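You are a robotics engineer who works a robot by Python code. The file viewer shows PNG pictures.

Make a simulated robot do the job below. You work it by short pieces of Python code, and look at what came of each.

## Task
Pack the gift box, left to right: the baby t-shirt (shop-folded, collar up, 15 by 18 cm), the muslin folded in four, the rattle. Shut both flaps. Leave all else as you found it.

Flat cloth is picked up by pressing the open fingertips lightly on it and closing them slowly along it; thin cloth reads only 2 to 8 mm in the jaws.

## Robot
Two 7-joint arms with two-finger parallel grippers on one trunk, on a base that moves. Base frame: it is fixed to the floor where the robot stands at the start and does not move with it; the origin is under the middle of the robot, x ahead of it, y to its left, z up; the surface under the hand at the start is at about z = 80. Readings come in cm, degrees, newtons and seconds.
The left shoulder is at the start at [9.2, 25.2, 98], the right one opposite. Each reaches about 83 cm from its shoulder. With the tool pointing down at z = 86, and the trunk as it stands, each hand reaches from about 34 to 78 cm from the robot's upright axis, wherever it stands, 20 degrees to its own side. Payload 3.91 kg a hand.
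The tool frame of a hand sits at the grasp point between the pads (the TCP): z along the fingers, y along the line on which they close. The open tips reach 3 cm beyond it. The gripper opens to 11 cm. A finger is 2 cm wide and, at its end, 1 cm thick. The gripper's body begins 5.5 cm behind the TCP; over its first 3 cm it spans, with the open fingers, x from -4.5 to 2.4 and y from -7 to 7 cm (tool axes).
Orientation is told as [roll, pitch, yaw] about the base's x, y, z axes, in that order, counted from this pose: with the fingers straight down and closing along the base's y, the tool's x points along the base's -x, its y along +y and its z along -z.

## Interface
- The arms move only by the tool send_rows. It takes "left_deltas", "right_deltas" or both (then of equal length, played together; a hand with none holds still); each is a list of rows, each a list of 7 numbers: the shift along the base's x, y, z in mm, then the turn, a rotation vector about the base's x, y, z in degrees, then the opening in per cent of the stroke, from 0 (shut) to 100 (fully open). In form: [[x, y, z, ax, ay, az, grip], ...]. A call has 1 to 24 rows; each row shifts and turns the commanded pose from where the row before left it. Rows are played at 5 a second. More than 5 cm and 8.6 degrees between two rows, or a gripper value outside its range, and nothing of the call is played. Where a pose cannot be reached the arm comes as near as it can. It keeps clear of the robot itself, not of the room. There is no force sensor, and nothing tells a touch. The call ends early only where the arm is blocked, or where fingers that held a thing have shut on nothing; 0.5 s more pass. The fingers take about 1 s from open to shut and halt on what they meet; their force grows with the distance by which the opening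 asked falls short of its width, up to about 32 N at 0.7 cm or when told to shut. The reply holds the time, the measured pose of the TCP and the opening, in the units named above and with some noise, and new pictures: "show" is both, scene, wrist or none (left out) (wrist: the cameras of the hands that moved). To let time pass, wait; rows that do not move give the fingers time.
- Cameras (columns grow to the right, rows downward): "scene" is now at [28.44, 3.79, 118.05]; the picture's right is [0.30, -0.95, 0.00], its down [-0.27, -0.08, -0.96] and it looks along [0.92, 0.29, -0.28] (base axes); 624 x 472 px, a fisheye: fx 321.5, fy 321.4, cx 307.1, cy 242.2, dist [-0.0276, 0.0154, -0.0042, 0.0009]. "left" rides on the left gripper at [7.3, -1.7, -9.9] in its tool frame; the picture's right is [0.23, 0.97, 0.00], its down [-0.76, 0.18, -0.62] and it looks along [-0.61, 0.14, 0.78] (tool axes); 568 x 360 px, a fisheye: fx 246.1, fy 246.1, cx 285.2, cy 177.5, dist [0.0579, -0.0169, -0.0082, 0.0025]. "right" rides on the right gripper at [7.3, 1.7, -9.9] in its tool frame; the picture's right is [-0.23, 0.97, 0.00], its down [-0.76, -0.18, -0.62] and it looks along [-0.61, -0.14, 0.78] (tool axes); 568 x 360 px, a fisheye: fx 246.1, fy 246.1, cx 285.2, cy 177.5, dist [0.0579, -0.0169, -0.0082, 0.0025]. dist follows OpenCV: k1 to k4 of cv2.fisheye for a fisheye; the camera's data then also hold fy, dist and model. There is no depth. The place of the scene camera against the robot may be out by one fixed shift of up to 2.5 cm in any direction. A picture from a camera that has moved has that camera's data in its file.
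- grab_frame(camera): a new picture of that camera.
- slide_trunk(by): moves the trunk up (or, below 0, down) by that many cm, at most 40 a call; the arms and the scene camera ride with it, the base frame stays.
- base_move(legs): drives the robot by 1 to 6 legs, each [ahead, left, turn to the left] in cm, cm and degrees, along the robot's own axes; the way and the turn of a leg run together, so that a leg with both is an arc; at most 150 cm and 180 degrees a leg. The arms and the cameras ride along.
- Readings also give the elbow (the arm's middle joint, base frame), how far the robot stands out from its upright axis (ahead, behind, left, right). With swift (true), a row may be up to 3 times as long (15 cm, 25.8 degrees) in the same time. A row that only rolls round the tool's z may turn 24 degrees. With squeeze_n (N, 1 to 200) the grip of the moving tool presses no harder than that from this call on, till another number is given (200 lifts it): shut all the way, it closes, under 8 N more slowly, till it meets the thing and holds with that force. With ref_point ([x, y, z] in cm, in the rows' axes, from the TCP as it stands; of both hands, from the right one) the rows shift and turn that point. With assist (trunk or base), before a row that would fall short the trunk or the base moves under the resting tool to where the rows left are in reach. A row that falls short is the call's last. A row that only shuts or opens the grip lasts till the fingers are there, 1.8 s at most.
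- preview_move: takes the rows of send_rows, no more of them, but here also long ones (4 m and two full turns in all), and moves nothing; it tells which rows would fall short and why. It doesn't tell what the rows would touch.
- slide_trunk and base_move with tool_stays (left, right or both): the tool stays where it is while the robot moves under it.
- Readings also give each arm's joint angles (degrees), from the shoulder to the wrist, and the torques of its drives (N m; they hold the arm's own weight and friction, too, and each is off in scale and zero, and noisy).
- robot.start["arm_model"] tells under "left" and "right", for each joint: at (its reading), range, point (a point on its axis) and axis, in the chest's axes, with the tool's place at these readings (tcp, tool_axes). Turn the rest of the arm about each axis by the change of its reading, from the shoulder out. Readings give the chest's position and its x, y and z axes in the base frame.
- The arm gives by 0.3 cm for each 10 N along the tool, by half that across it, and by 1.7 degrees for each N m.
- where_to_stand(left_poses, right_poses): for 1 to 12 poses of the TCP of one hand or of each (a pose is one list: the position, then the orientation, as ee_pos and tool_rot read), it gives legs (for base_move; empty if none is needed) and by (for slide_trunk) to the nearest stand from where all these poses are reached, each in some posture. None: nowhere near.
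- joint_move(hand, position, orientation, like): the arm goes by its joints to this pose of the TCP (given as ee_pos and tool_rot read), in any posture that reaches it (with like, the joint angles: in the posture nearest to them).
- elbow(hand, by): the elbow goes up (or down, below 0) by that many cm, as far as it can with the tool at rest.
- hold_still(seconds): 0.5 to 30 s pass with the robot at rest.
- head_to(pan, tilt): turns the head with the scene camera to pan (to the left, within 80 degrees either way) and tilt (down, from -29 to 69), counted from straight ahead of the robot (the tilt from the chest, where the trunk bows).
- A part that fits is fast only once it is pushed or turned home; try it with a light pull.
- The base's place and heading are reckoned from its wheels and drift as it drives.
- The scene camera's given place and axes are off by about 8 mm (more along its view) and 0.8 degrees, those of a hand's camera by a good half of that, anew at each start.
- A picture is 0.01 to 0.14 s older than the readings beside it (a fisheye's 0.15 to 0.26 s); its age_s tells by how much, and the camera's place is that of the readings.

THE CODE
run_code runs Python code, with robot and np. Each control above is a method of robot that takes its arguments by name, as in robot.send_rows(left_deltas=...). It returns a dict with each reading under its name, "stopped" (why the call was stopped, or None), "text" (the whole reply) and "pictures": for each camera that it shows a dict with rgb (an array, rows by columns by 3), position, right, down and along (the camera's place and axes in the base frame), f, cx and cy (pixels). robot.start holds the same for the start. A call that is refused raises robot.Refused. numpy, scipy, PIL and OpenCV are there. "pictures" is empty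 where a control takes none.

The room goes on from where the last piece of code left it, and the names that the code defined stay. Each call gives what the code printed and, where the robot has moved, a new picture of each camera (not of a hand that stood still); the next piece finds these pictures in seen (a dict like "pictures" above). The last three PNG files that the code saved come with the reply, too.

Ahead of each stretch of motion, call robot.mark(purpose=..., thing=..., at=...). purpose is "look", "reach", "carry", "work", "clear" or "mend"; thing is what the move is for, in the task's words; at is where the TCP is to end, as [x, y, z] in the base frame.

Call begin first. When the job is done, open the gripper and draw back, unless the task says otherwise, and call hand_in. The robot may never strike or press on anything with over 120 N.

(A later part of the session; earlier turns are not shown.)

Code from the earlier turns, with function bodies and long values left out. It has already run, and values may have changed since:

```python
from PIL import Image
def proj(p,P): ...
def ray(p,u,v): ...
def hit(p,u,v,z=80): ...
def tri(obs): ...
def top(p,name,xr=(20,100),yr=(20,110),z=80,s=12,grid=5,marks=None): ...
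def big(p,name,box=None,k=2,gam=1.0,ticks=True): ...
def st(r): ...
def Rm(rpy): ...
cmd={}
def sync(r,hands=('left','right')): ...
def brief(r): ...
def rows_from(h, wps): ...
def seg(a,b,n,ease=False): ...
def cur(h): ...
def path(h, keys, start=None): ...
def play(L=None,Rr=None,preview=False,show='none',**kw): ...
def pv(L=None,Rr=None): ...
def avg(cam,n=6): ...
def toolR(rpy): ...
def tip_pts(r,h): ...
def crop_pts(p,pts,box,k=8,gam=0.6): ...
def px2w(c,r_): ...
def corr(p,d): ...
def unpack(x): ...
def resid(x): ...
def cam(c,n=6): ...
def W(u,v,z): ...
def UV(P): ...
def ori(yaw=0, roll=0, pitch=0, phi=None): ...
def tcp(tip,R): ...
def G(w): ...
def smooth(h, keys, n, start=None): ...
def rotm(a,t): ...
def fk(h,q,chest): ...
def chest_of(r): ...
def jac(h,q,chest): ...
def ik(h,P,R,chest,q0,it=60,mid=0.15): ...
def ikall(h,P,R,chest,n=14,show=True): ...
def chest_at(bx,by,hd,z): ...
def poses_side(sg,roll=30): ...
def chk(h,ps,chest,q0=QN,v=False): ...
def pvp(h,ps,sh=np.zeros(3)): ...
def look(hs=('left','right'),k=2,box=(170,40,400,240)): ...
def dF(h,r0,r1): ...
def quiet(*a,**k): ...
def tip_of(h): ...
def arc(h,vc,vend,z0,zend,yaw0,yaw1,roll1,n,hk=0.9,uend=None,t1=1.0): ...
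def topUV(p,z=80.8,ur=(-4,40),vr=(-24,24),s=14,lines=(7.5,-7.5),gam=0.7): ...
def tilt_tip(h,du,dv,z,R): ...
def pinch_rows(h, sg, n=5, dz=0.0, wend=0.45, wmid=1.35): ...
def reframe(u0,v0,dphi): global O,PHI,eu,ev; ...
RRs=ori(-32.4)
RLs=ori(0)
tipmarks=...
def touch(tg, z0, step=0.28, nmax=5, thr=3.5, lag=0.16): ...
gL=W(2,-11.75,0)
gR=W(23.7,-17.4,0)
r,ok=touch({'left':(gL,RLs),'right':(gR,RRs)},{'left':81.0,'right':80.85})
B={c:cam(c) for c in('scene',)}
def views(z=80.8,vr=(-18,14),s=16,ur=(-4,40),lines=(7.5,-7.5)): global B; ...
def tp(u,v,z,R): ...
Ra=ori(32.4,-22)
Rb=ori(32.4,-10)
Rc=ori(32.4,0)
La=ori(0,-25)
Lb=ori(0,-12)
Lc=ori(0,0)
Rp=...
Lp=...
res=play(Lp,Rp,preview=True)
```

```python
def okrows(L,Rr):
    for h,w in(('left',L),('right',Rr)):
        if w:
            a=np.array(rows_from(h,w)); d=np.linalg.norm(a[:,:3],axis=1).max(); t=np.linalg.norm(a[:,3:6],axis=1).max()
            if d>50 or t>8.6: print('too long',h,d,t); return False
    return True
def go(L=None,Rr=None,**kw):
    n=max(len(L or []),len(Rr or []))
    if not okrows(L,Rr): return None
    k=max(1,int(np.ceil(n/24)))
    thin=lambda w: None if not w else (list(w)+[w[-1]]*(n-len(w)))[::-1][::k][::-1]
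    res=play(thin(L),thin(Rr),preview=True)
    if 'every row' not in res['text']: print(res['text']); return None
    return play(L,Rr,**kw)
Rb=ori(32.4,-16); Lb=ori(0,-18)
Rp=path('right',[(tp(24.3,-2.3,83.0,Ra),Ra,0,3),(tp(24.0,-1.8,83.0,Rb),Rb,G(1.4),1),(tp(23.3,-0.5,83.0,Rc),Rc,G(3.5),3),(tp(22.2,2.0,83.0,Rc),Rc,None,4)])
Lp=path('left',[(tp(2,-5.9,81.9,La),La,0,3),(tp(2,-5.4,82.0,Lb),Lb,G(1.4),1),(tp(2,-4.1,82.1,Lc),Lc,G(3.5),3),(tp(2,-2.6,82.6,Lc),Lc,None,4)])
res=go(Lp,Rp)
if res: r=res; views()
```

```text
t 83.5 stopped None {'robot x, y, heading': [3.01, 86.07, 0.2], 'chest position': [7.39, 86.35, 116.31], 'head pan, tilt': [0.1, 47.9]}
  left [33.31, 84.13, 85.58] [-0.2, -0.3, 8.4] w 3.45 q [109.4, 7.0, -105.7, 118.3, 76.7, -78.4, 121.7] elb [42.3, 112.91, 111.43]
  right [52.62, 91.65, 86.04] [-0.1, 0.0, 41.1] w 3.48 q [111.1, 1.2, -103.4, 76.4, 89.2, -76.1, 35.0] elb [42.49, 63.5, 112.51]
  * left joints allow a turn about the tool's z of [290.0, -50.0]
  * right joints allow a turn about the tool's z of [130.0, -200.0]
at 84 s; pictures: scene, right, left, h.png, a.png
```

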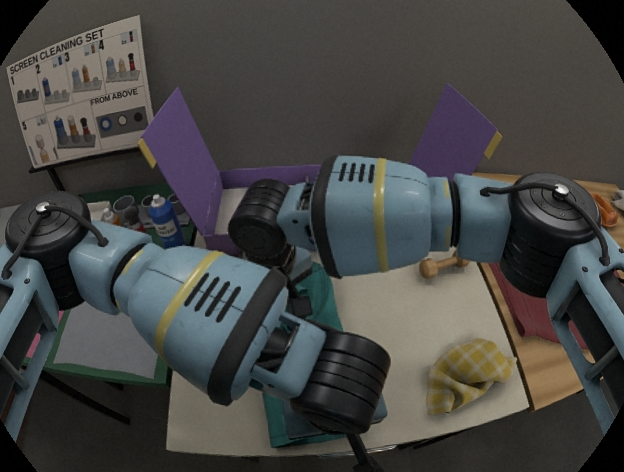

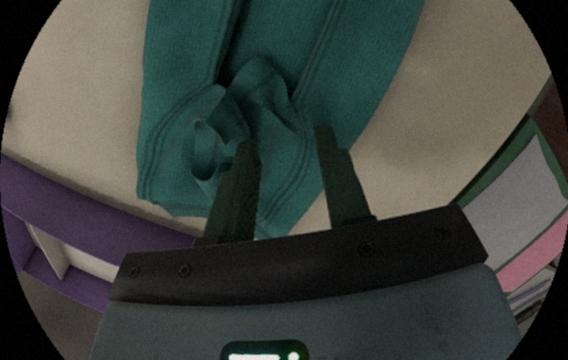

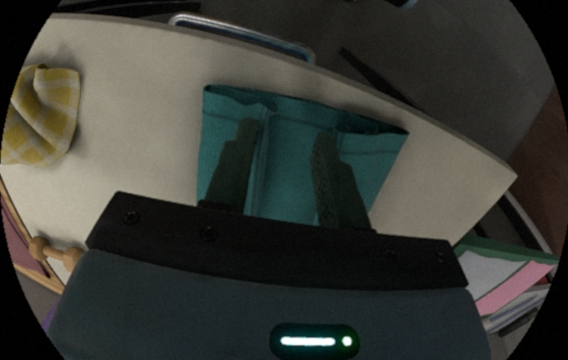

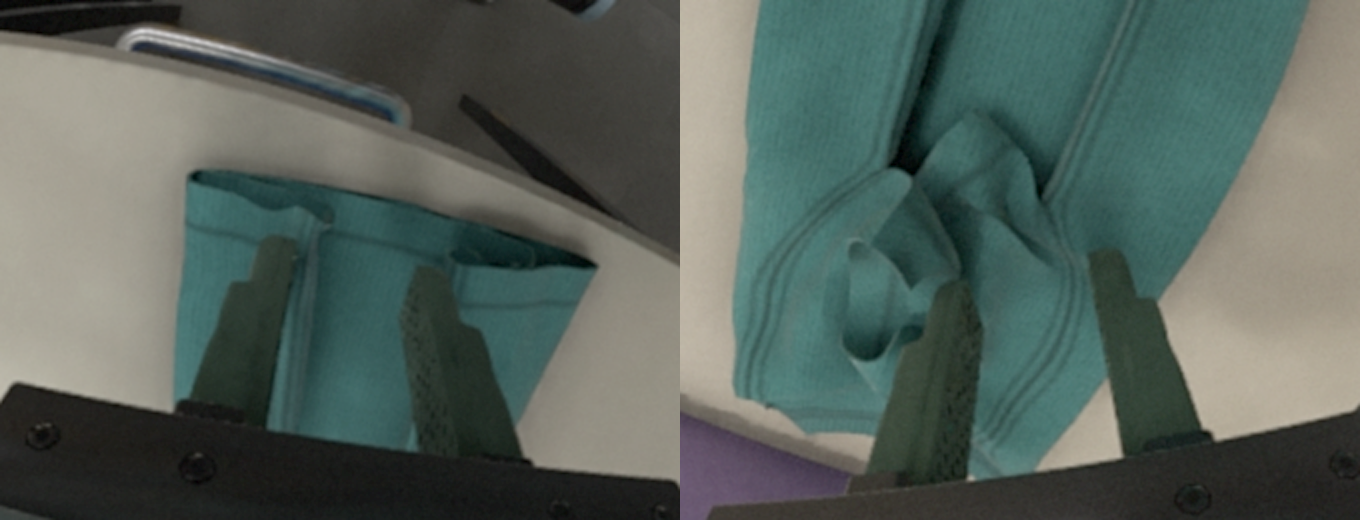

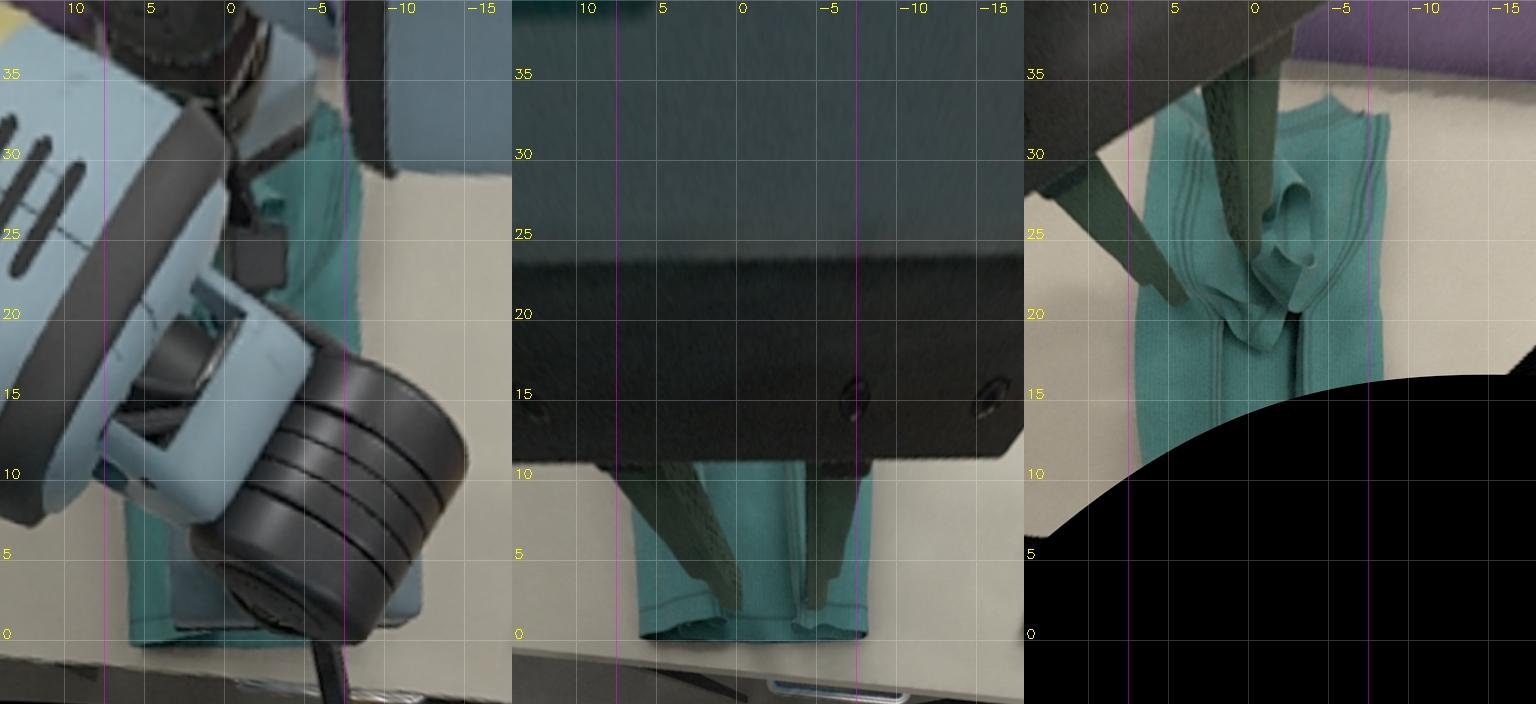

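```python
Rp=smooth('right',[(tp(22.8,1.0,86.5,Rc),Rc,G(2)),(tp(26.3,-5.0,86.3,Rc),Rc,G(1.3)),(tp(26.5,-5.6,83.1,Rc),Rc,G(1.3))],8)
Rp+=path('right',[(tp(23.5,-0.5,82.8,Rc),Rc,None,4),(tp(21.2,3.3,82.9,Rc),Rc,None,3),(tp(20.4,4.3,85,Rc),Rc,None,2)],start=Rp[-1])
Ly=ori(-90)
Lp=smooth('left',[(tp(2,0,86,ori(-15)),ori(-15),G(3.3)),(tp(2,13,89,Ly),Ly,G(3.3))],17)
robot.mark(purpose="work",thing="the baby t-shirt: smooth the right cuff down",at=Rp[-1][0].tolist())
res=go(Lp,Rp)
if res: r=res; views()
```

```text
t 87.5 stopped None {'robot x, y, heading': [3.01, 86.07, 0.2], 'chest position': [7.34, 86.37, 116.54], 'head pan, tilt': [0.1, 47.9]}
  left [31.19, 99.45, 91.99] [-0.5, -0.2, -81.6] w 3.45 q [122.5, 35.7, -109.0, 143.7, 82.3, -76.0, 26.1] elb [37.58, 128.81, 118.59]
  right [50.47, 93.71, 88.06] [0.0, -0.1, 41.0] w 1.18 q [111.9, -0.6, -101.5, 79.1, 89.2, -78.1, 39.3] elb [42.39, 64.6, 113.39]
  * left joints allow a turn about the tool's z of [0.0, 0.0]
  * right joints allow a turn about the tool's z of [130.0, -210.0]
at 87 s; pictures: scene, right, left, h.png, a.png
```

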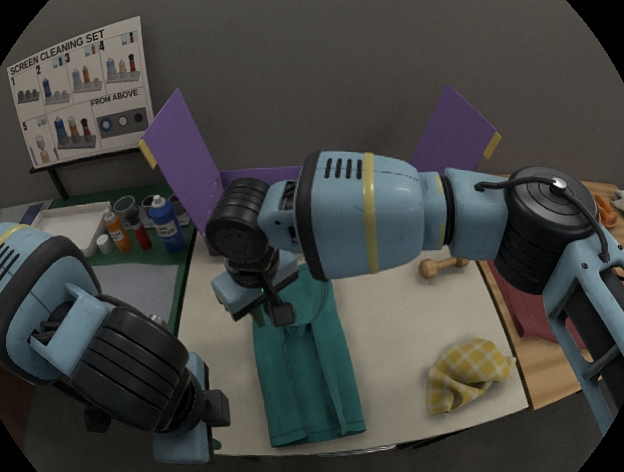

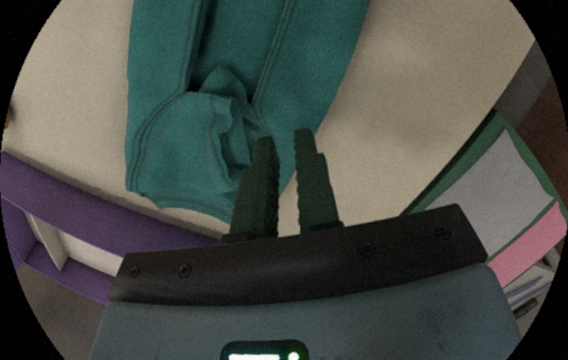

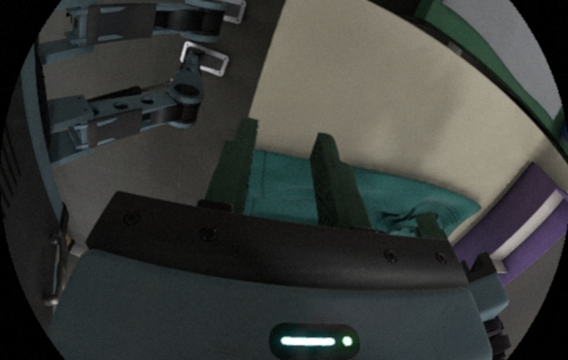

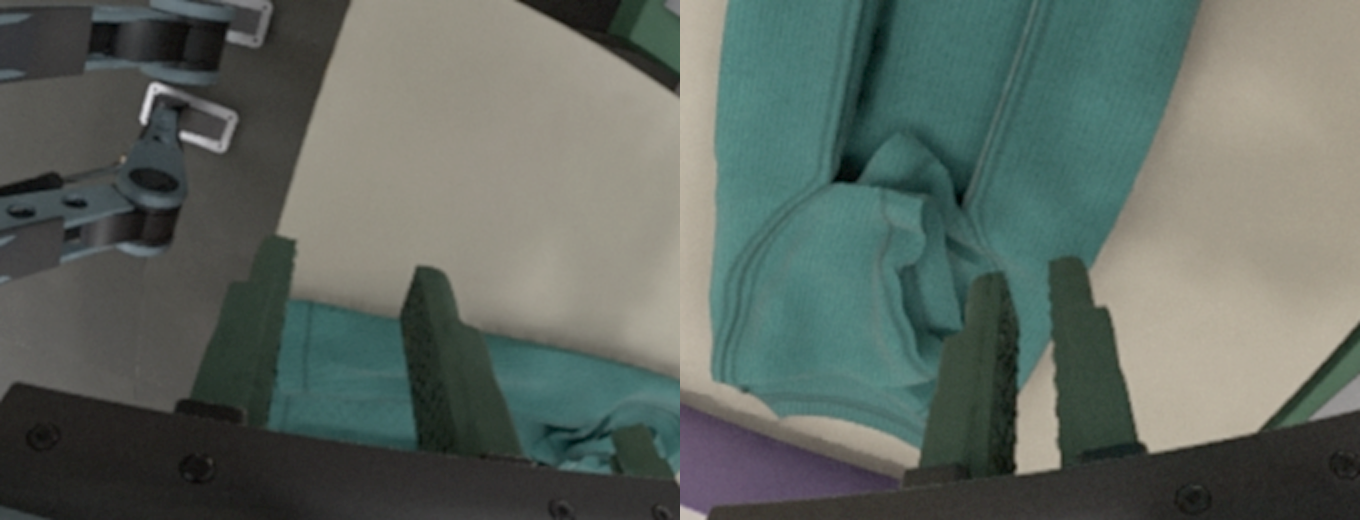

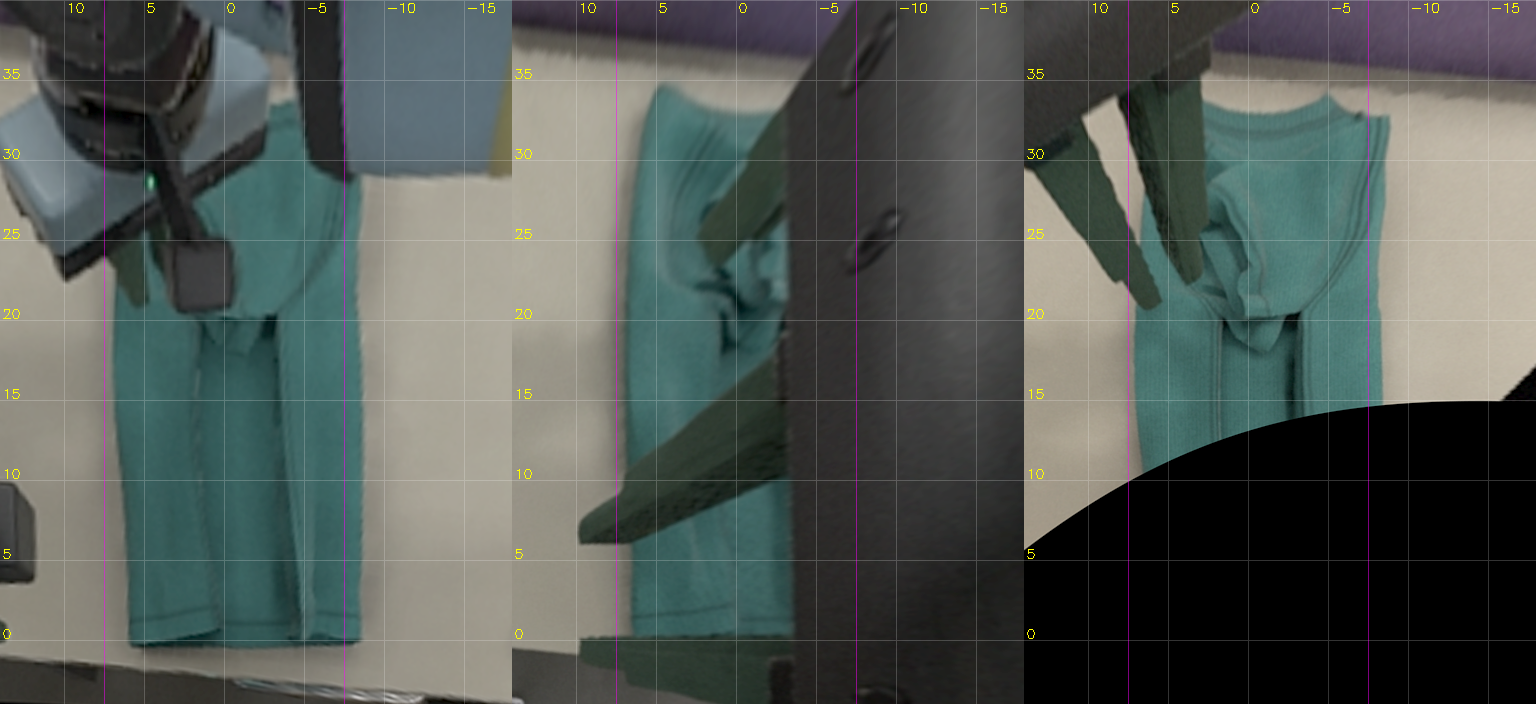

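```python
Ly=ori(-90,-7); Ry=ori(90,7)
Lp=smooth('left',[(tp(2.3,6,85,Ly),Ly,G(3.2)),(tp(2.1,4.2,82.6,Ly),Ly,G(3.2))],14)
Rp=smooth('right',[(tp(14,-3,88,ori(55)),ori(55),G(2.5)),(tp(3,-8,86,Ry),Ry,G(3.2)),(tp(2.1,-6.4,82.6,Ry),Ry,G(3.2))],14)
robot.mark(purpose="reach",thing="the baby t-shirt's hem",at=Rp[-1][0].tolist())
res=go(Lp,Rp)
if res:
    r=res; B=look(k=3)
    Image.fromarray(np.hstack([tipmarks(topUV(B[h],81.0,(-5,11),(-11,9),35),h,(-5,11),(-11,9),35) for h in('left','right')])).save('a.png')
```

```text
t 90.7 stopped None {'robot x, y, heading': [3.01, 86.08, 0.2], 'chest position': [7.33, 86.37, 116.54], 'head pan, tilt': [0.1, 47.9]}
  left [32.35, 91.18, 85.57] [-0.2, -7.1, -81.6] w 3.15 q [111.9, 22.6, -111.4, 132.5, 68.7, -69.3, 32.1] elb [40.7, 121.9, 113.0]
  right [34.05, 80.05, 85.64] [0.1, -6.9, 98.3] w 3.17 q [110.9, 27.3, -109.6, 130.7, 72.2, -69.5, 8.2] elb [40.01, 48.51, 112.6]
  * left joints allow a turn about the tool's z of [230.0, -160.0]
  * right joints allow a turn about the tool's z of [180.0, -200.0]
at 91 s; pictures: scene, right, left, h.png, a.png
```

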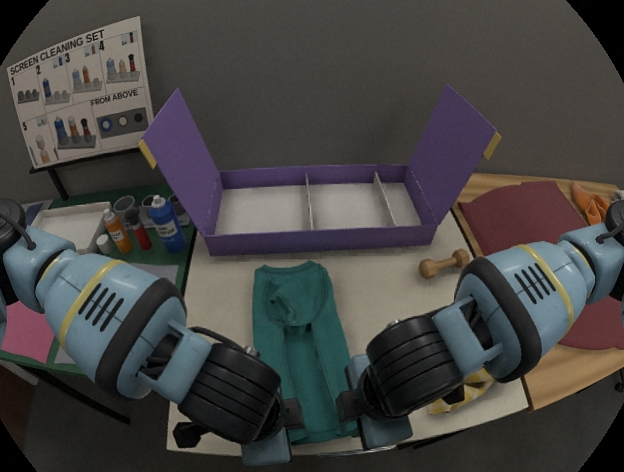

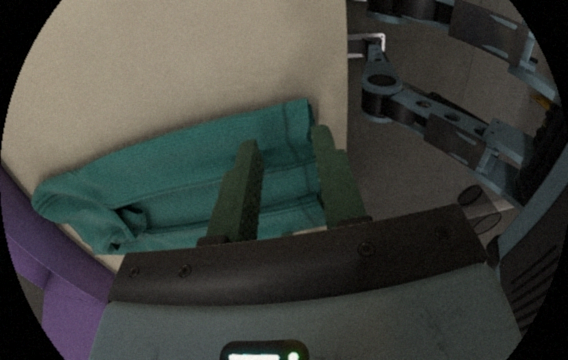

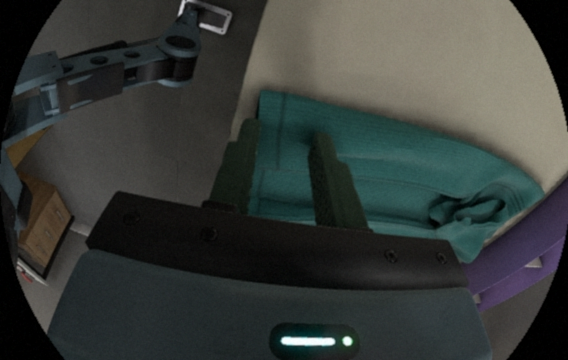

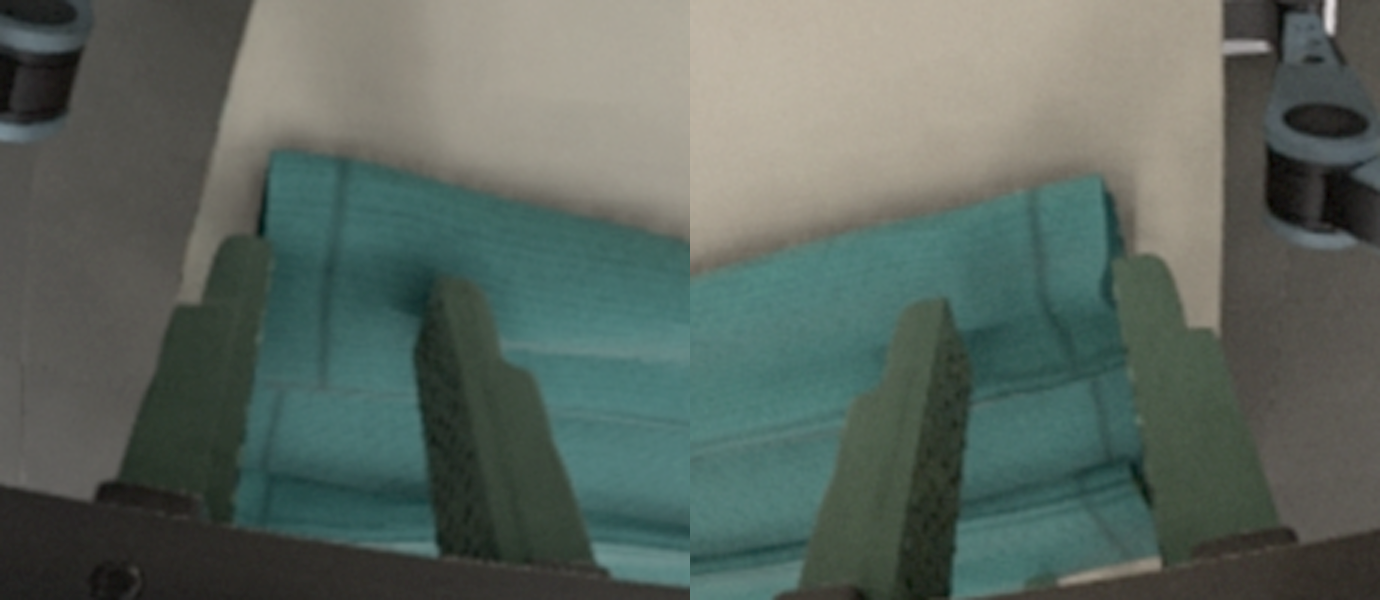

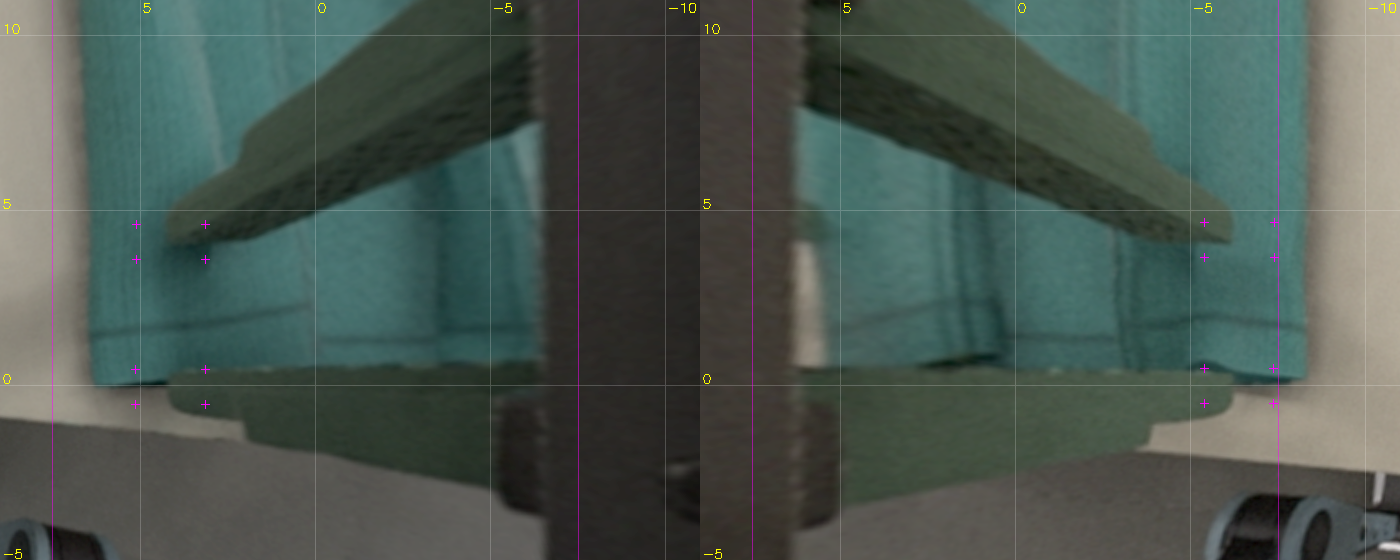

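```python
r,ok=touch({'left':(W(2.5,4.2,0),Ly),'right':(W(2.5,-6.4,0),Ry)},{'left':81.2,'right':81.05},step=0.33)
if ok:
    robot.mark(purpose="work",thing="the baby t-shirt: fold the hem up to the shoulders",at=tp(29,-6.4,83,Ry).tolist())
    r=play(pinch_rows('left',-1,n=4,wend=0.7),pinch_rows('right',1,n=4,wend=0.7))
views()
```

```text
left 80.87 0.08 [-0.1  0.3  2.4]
right 80.72 0.09 [-0.1 -0.5  1.7]
left 80.54 0.19 [0.6 0.1 5.8]
right 80.39 0.15 [ 0.5 -0.4  4.4]
t 94.0 stopped None {'robot x, y, heading': [3.01, 86.07, 0.2], 'chest position': [7.3, 86.37, 116.54], 'head pan, tilt': [0.1, 47.9]}
  left [34.01, 91.42, 83.7] [0.1, -7.1, -81.7] w 0.2 q [110.3, 23.4, -112.8, 128.9, 67.1, -67.6, 28.5] elb [40.5, 122.29, 112.02]
  right [35.62, 80.27, 83.54] [0.1, -7.0, 98.5] w 0.2 q [108.7, 26.9, -110.6, 126.3, 70.8, -67.8, 4.7] elb [39.9, 48.72, 111.39]
  * left joints allow a turn about the tool's z of [230.0, -170.0]
  * right joints allow a turn about the tool's z of [190.0, -190.0]
at 94 s; pictures: scene, right, left, h.png, a.png
```

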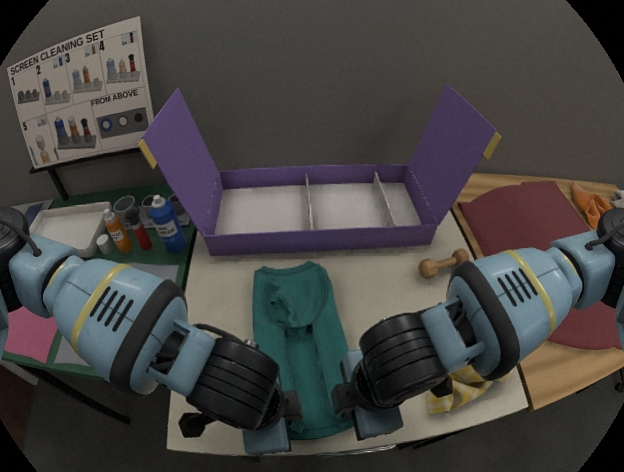

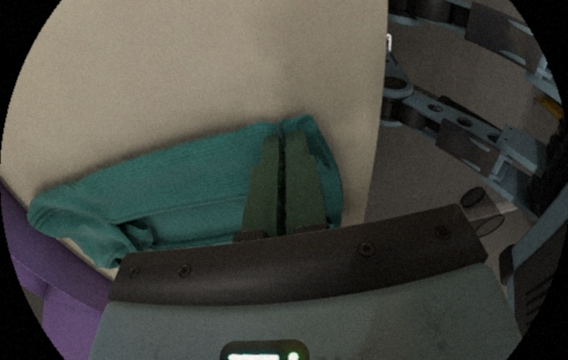

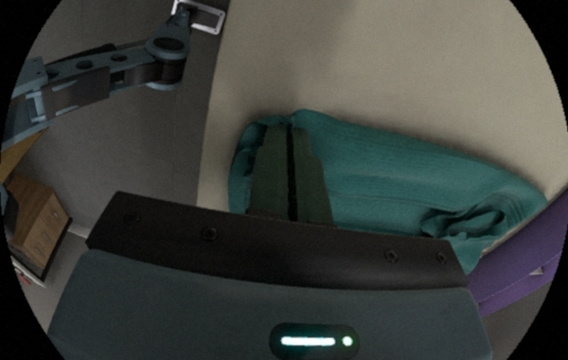

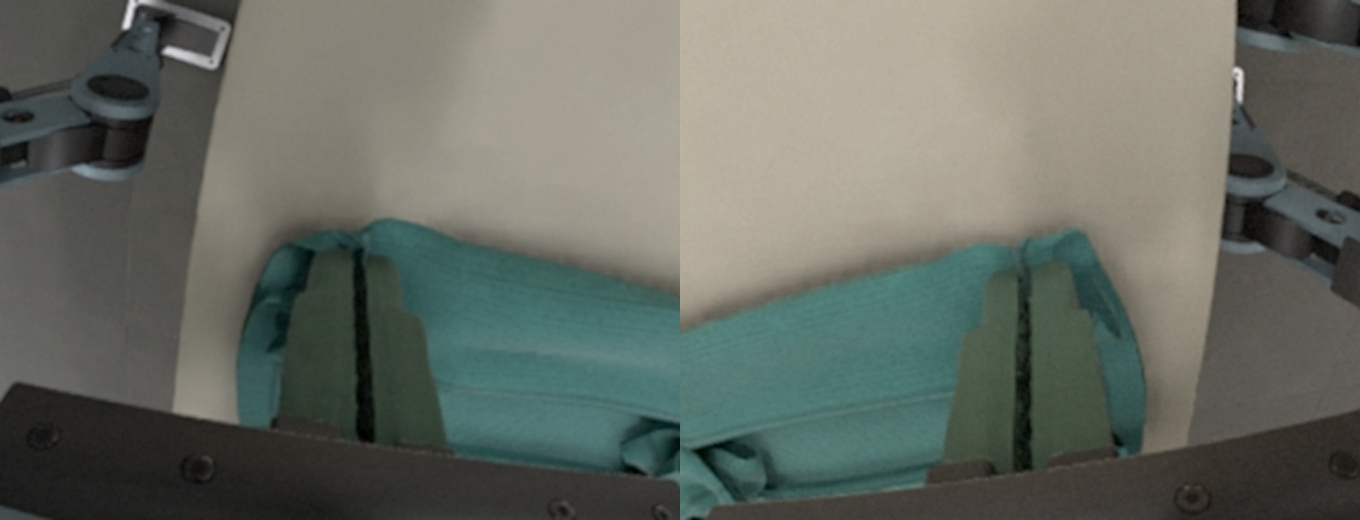

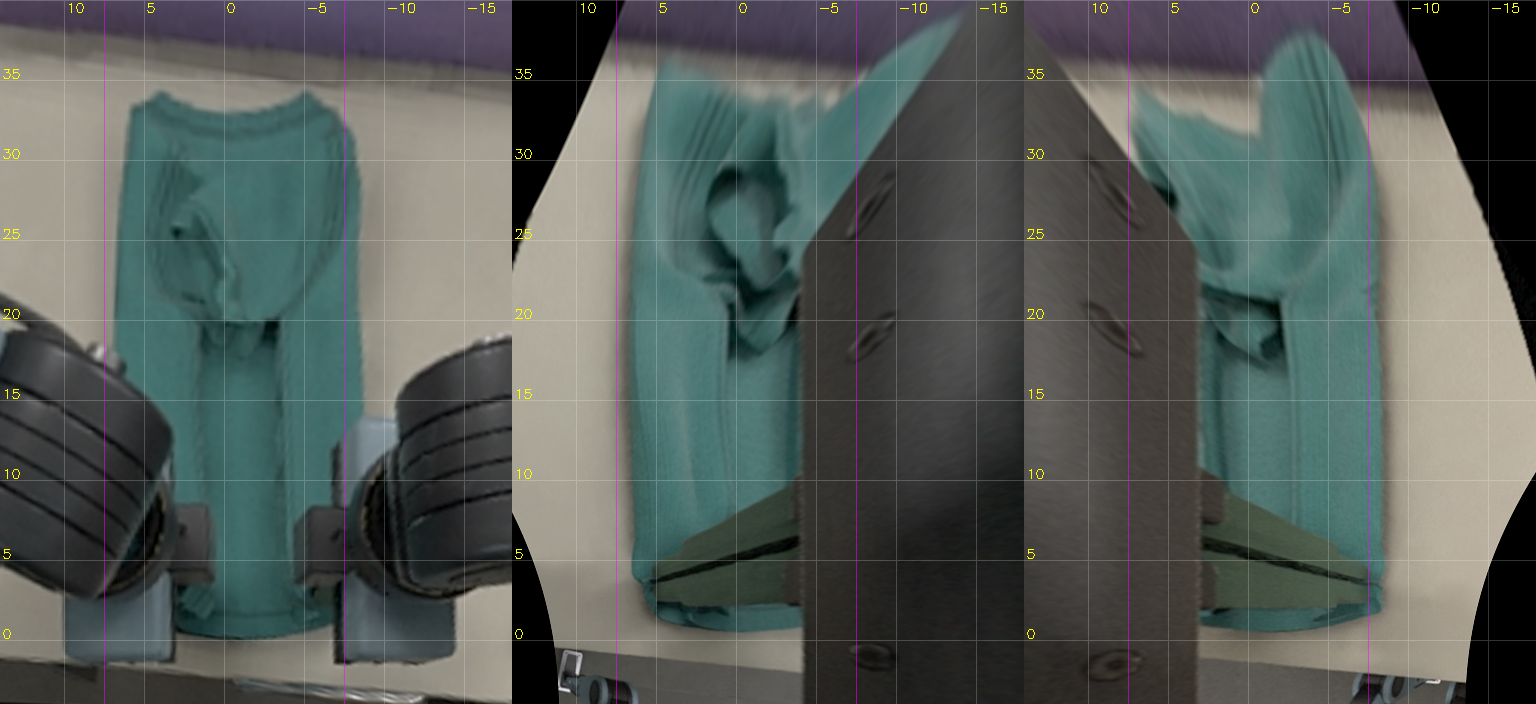

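```python
print(UV(tip_of('left')),UV(tip_of('right')))
res=go(path('left',[(tp(4.8,4.2,83.6,Ly),None,0,5)]),path('right',[(tp(4.8,-6.4,83.5,Ry),None,0,5)]))
if res: r=res; B={c:cam(c) for c in('scene',)}; B.update(look(k=4,box=(200,70,380,250))); big(B['scene'],'a.png',box=(230,340,400,472),k=6,gam=0.6)
```

```text
[3.75 4.2 ] [ 3.75 -6.4 ]
t 95.5 stopped None {'robot x, y, heading': [3.01, 86.08, 0.2], 'chest position': [7.39, 86.37, 116.37], 'head pan, tilt': [0.1, 47.9]}
  left [35.04, 91.58, 86.67] [0.1, -7.0, -81.7] w 0.2 q [114.9, 24.4, -110.5, 129.8, 73.2, -68.2, 26.5] elb [40.61, 122.79, 114.39]
  right [36.7, 80.38, 86.54] [0.1, -6.9, 98.5] w 0.2 q [112.3, 27.6, -107.4, 126.8, 76.3, -69.7, 3.0] elb [40.11, 48.42, 113.21]
  * left joints allow a turn about the tool's z of [210.0, -170.0]
  * right joints allow a turn about the tool's z of [190.0, -180.0]
at 95 s; pictures: scene, right, left, h.png, a.png
```

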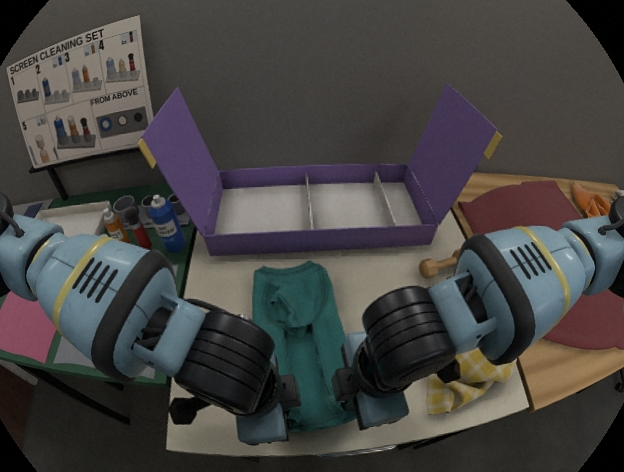

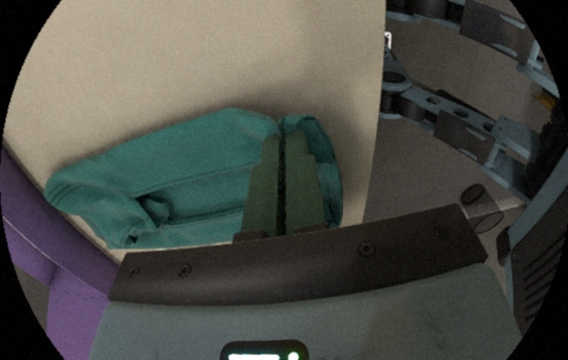

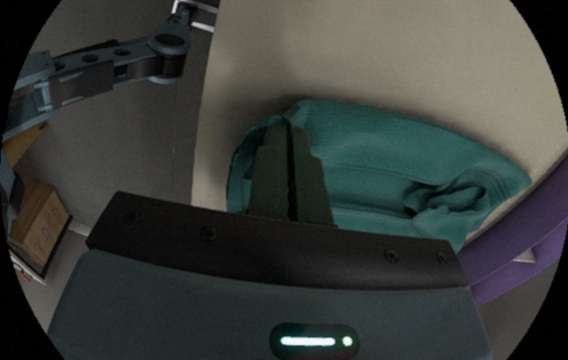

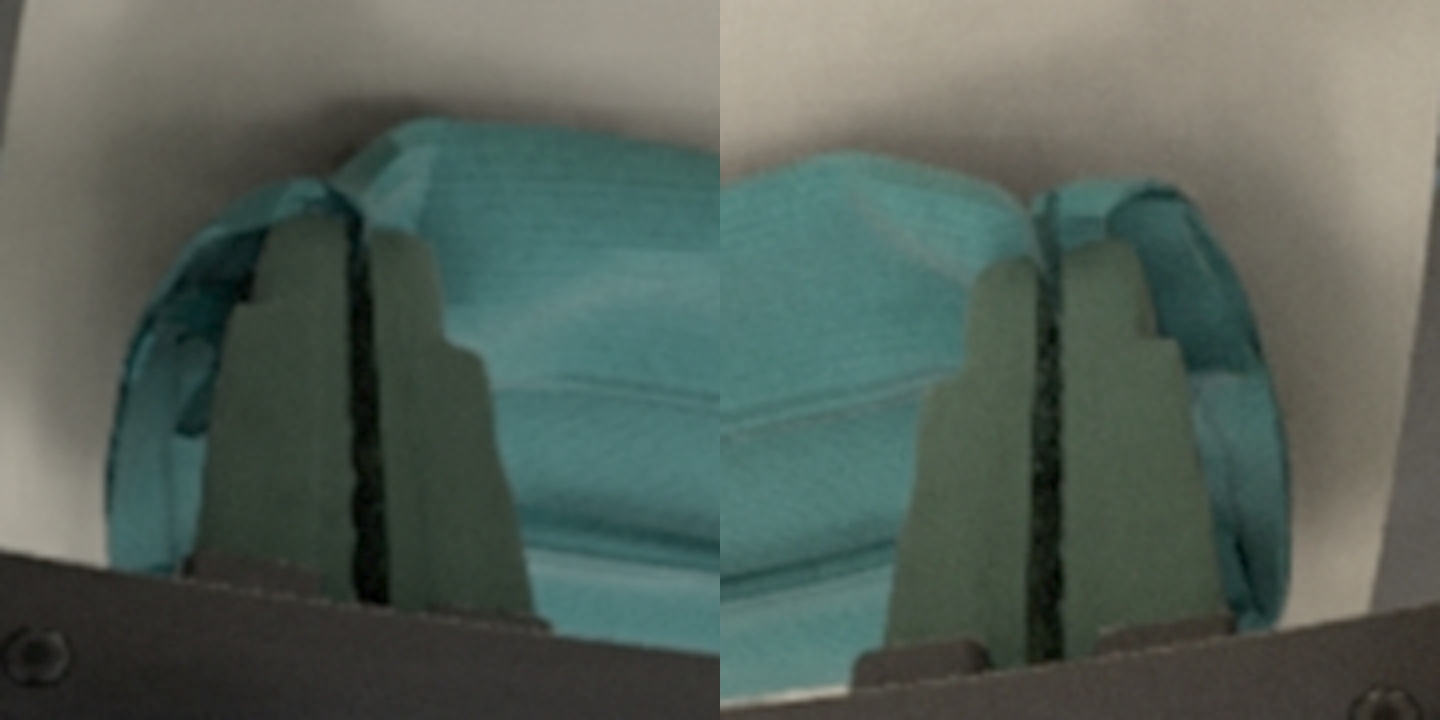

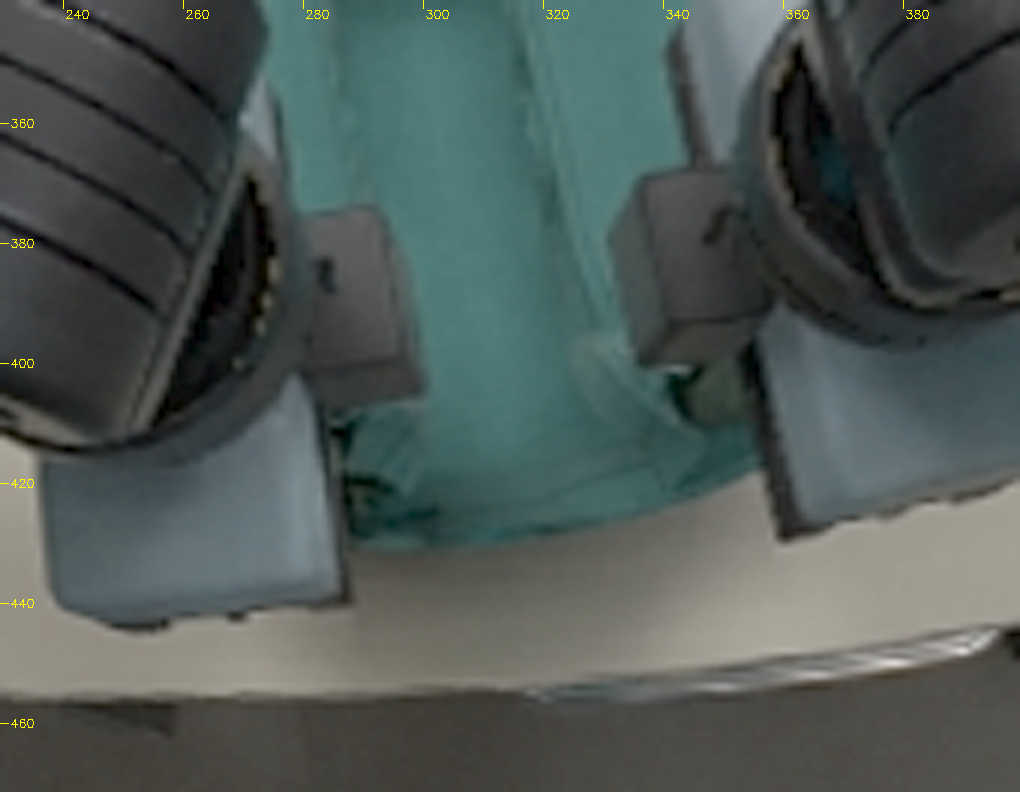

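```python
def hemarc(v,yaw,roll,keys,n,h):
    return smooth(h,[(tp(u,v,z,ori(yaw,roll,pi_)),ori(yaw,roll,pi_),0) for u,z,pi_ in keys],n)
keys=[(8.3,88.0,3),(12.5,91.0,6),(16.5,91.8,9),(21,89.6,13),(24.6,86.4,17),(26.0,84.6,20)]
res=go(hemarc(4.3,-90,-7,keys,20,'left'),hemarc(-6.3,90,7,keys,20,'right'))
if res: r=res; views(z=81.3,ur=(8,40),s=18,vr=(-14,13))
```

```text
t 99.9 stopped None {'robot x, y, heading': [3.01, 86.08, 0.2], 'chest position': [7.36, 86.36, 116.45], 'head pan, tilt': [0.1, 47.9]}
  left [56.97, 94.92, 87.41] [-19.8, -6.7, -79.2] w 0.2 q [109.1, 18.3, -99.4, 68.0, 109.7, -82.3, -33.9] elb [41.39, 119.29, 111.8]
  right [58.7, 83.75, 87.43] [19.9, -6.6, 96.1] w 0.2 q [108.0, 2.6, -98.6, 48.2, 108.3, -90.3, -52.8] elb [42.3, 62.71, 111.1]
  * left joints allow a turn about the tool's z of [140.0, -220.0]
  * right joints allow a turn about the tool's z of [230.0, -120.0]
at 100 s; pictures: scene, right, left, h.png, a.png
```

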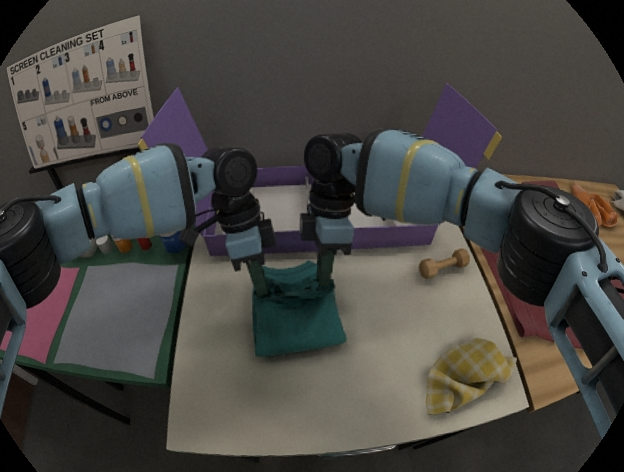

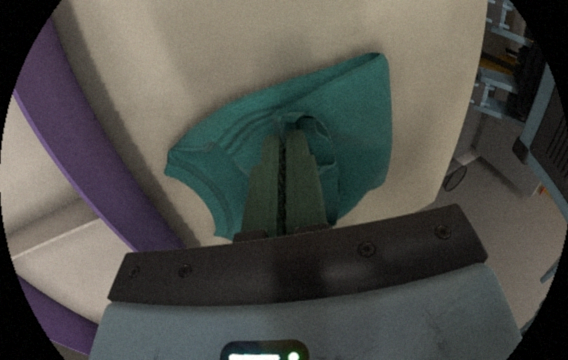

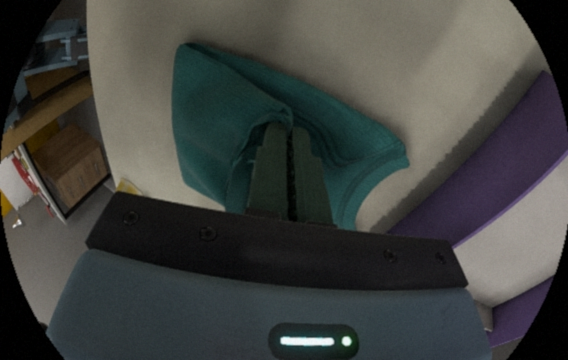

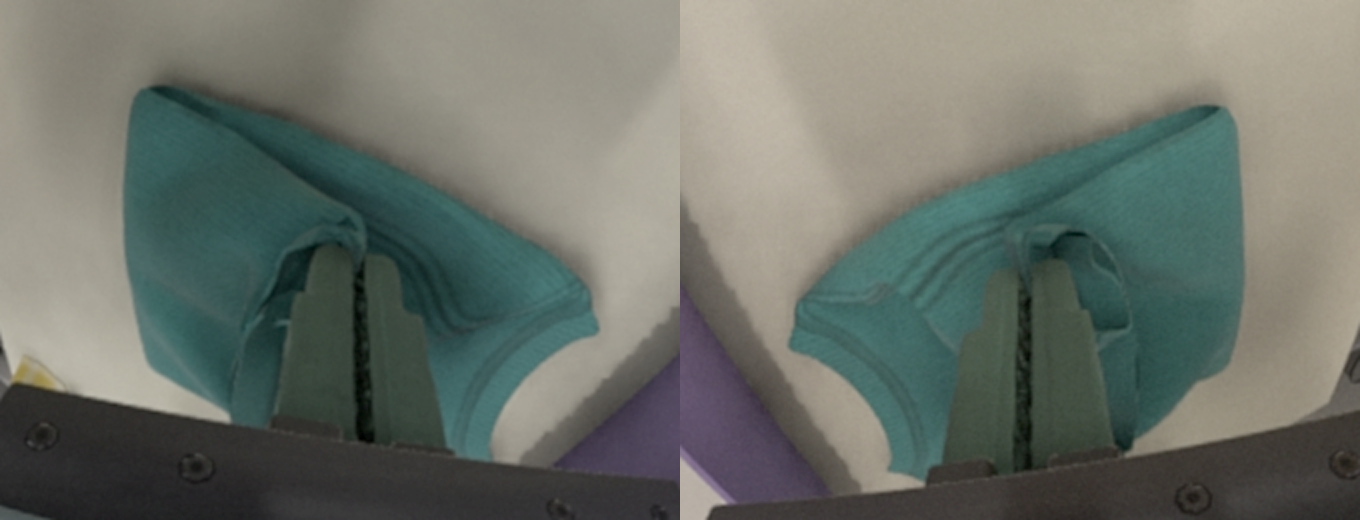

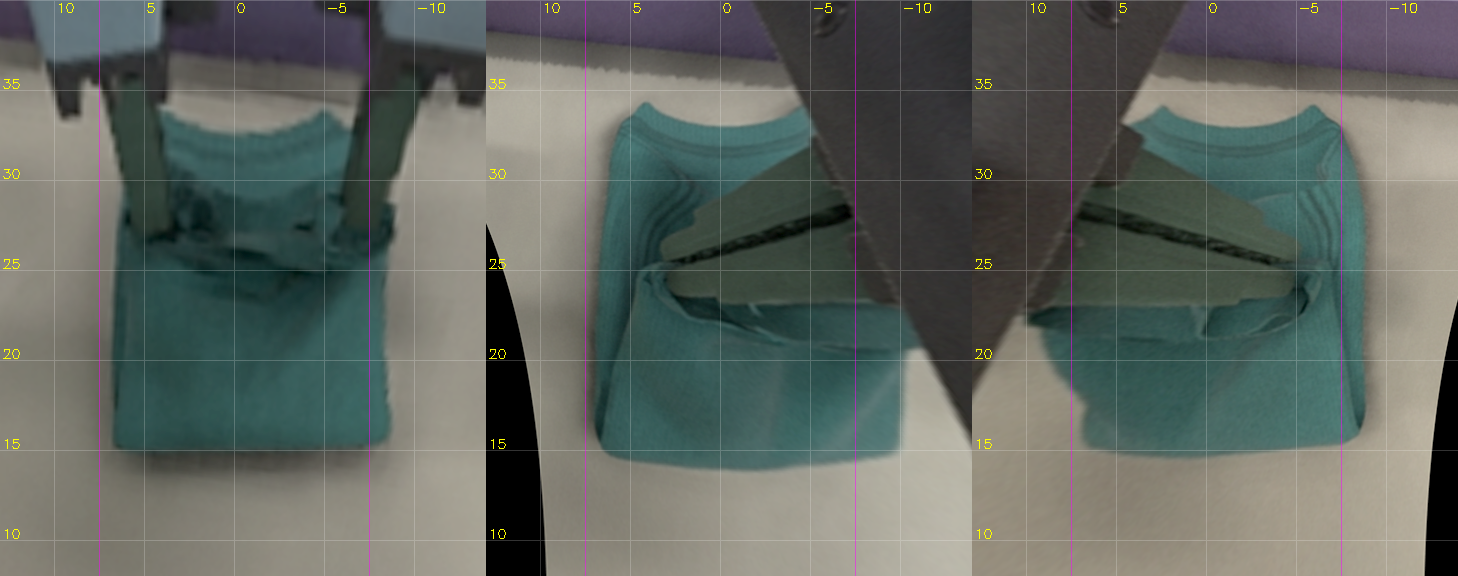

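```python
def rel(h,v,yaw,roll):
    o=lambda p_: ori(yaw,roll,p_)
    return path(h,[(tp(27.6,v,84.0,o(20)),o(20),0,3),(tp(28.3,v,83.5,o(20)),o(20),0,2),(tp(28.9,v,83.7,o(17)),o(17),G(1.6),1),(tp(29.6,v,83.9,o(14)),o(14),G(2.2),2),(tp(32.3,v,84.1,o(10)),o(10),None,4)])
res=go(rel('left',4.4,-90,-7),rel('right',-6.3,90,7))
if res: r=res; views(z=81.3,ur=(8,40),s=18,vr=(-14,13))
```

```text
t 102.8 stopped None {'robot x, y, heading': [3.01, 86.08, 0.2], 'chest position': [7.36, 86.36, 116.43], 'head pan, tilt': [0.1, 47.9]}
  left [62.74, 95.94, 87.1] [-10.2, -7.3, -80.5] w 2.17 q [109.9, 14.9, -100.3, 58.3, 104.8, -78.3, -40.4] elb [41.81, 117.3, 112.1]
  right [64.41, 84.6, 87.08] [9.9, -6.9, 97.4] w 2.2 q [107.4, -5.4, -97.7, 30.2, 103.0, -85.6, -63.2] elb [41.7, 67.41, 110.89]
  * left joints allow a turn about the tool's z of [130.0, -220.0]
  * right joints allow a turn about the tool's z of [240.0, -110.0]
at 103 s; pictures: scene, right, left, h.png, a.png
```

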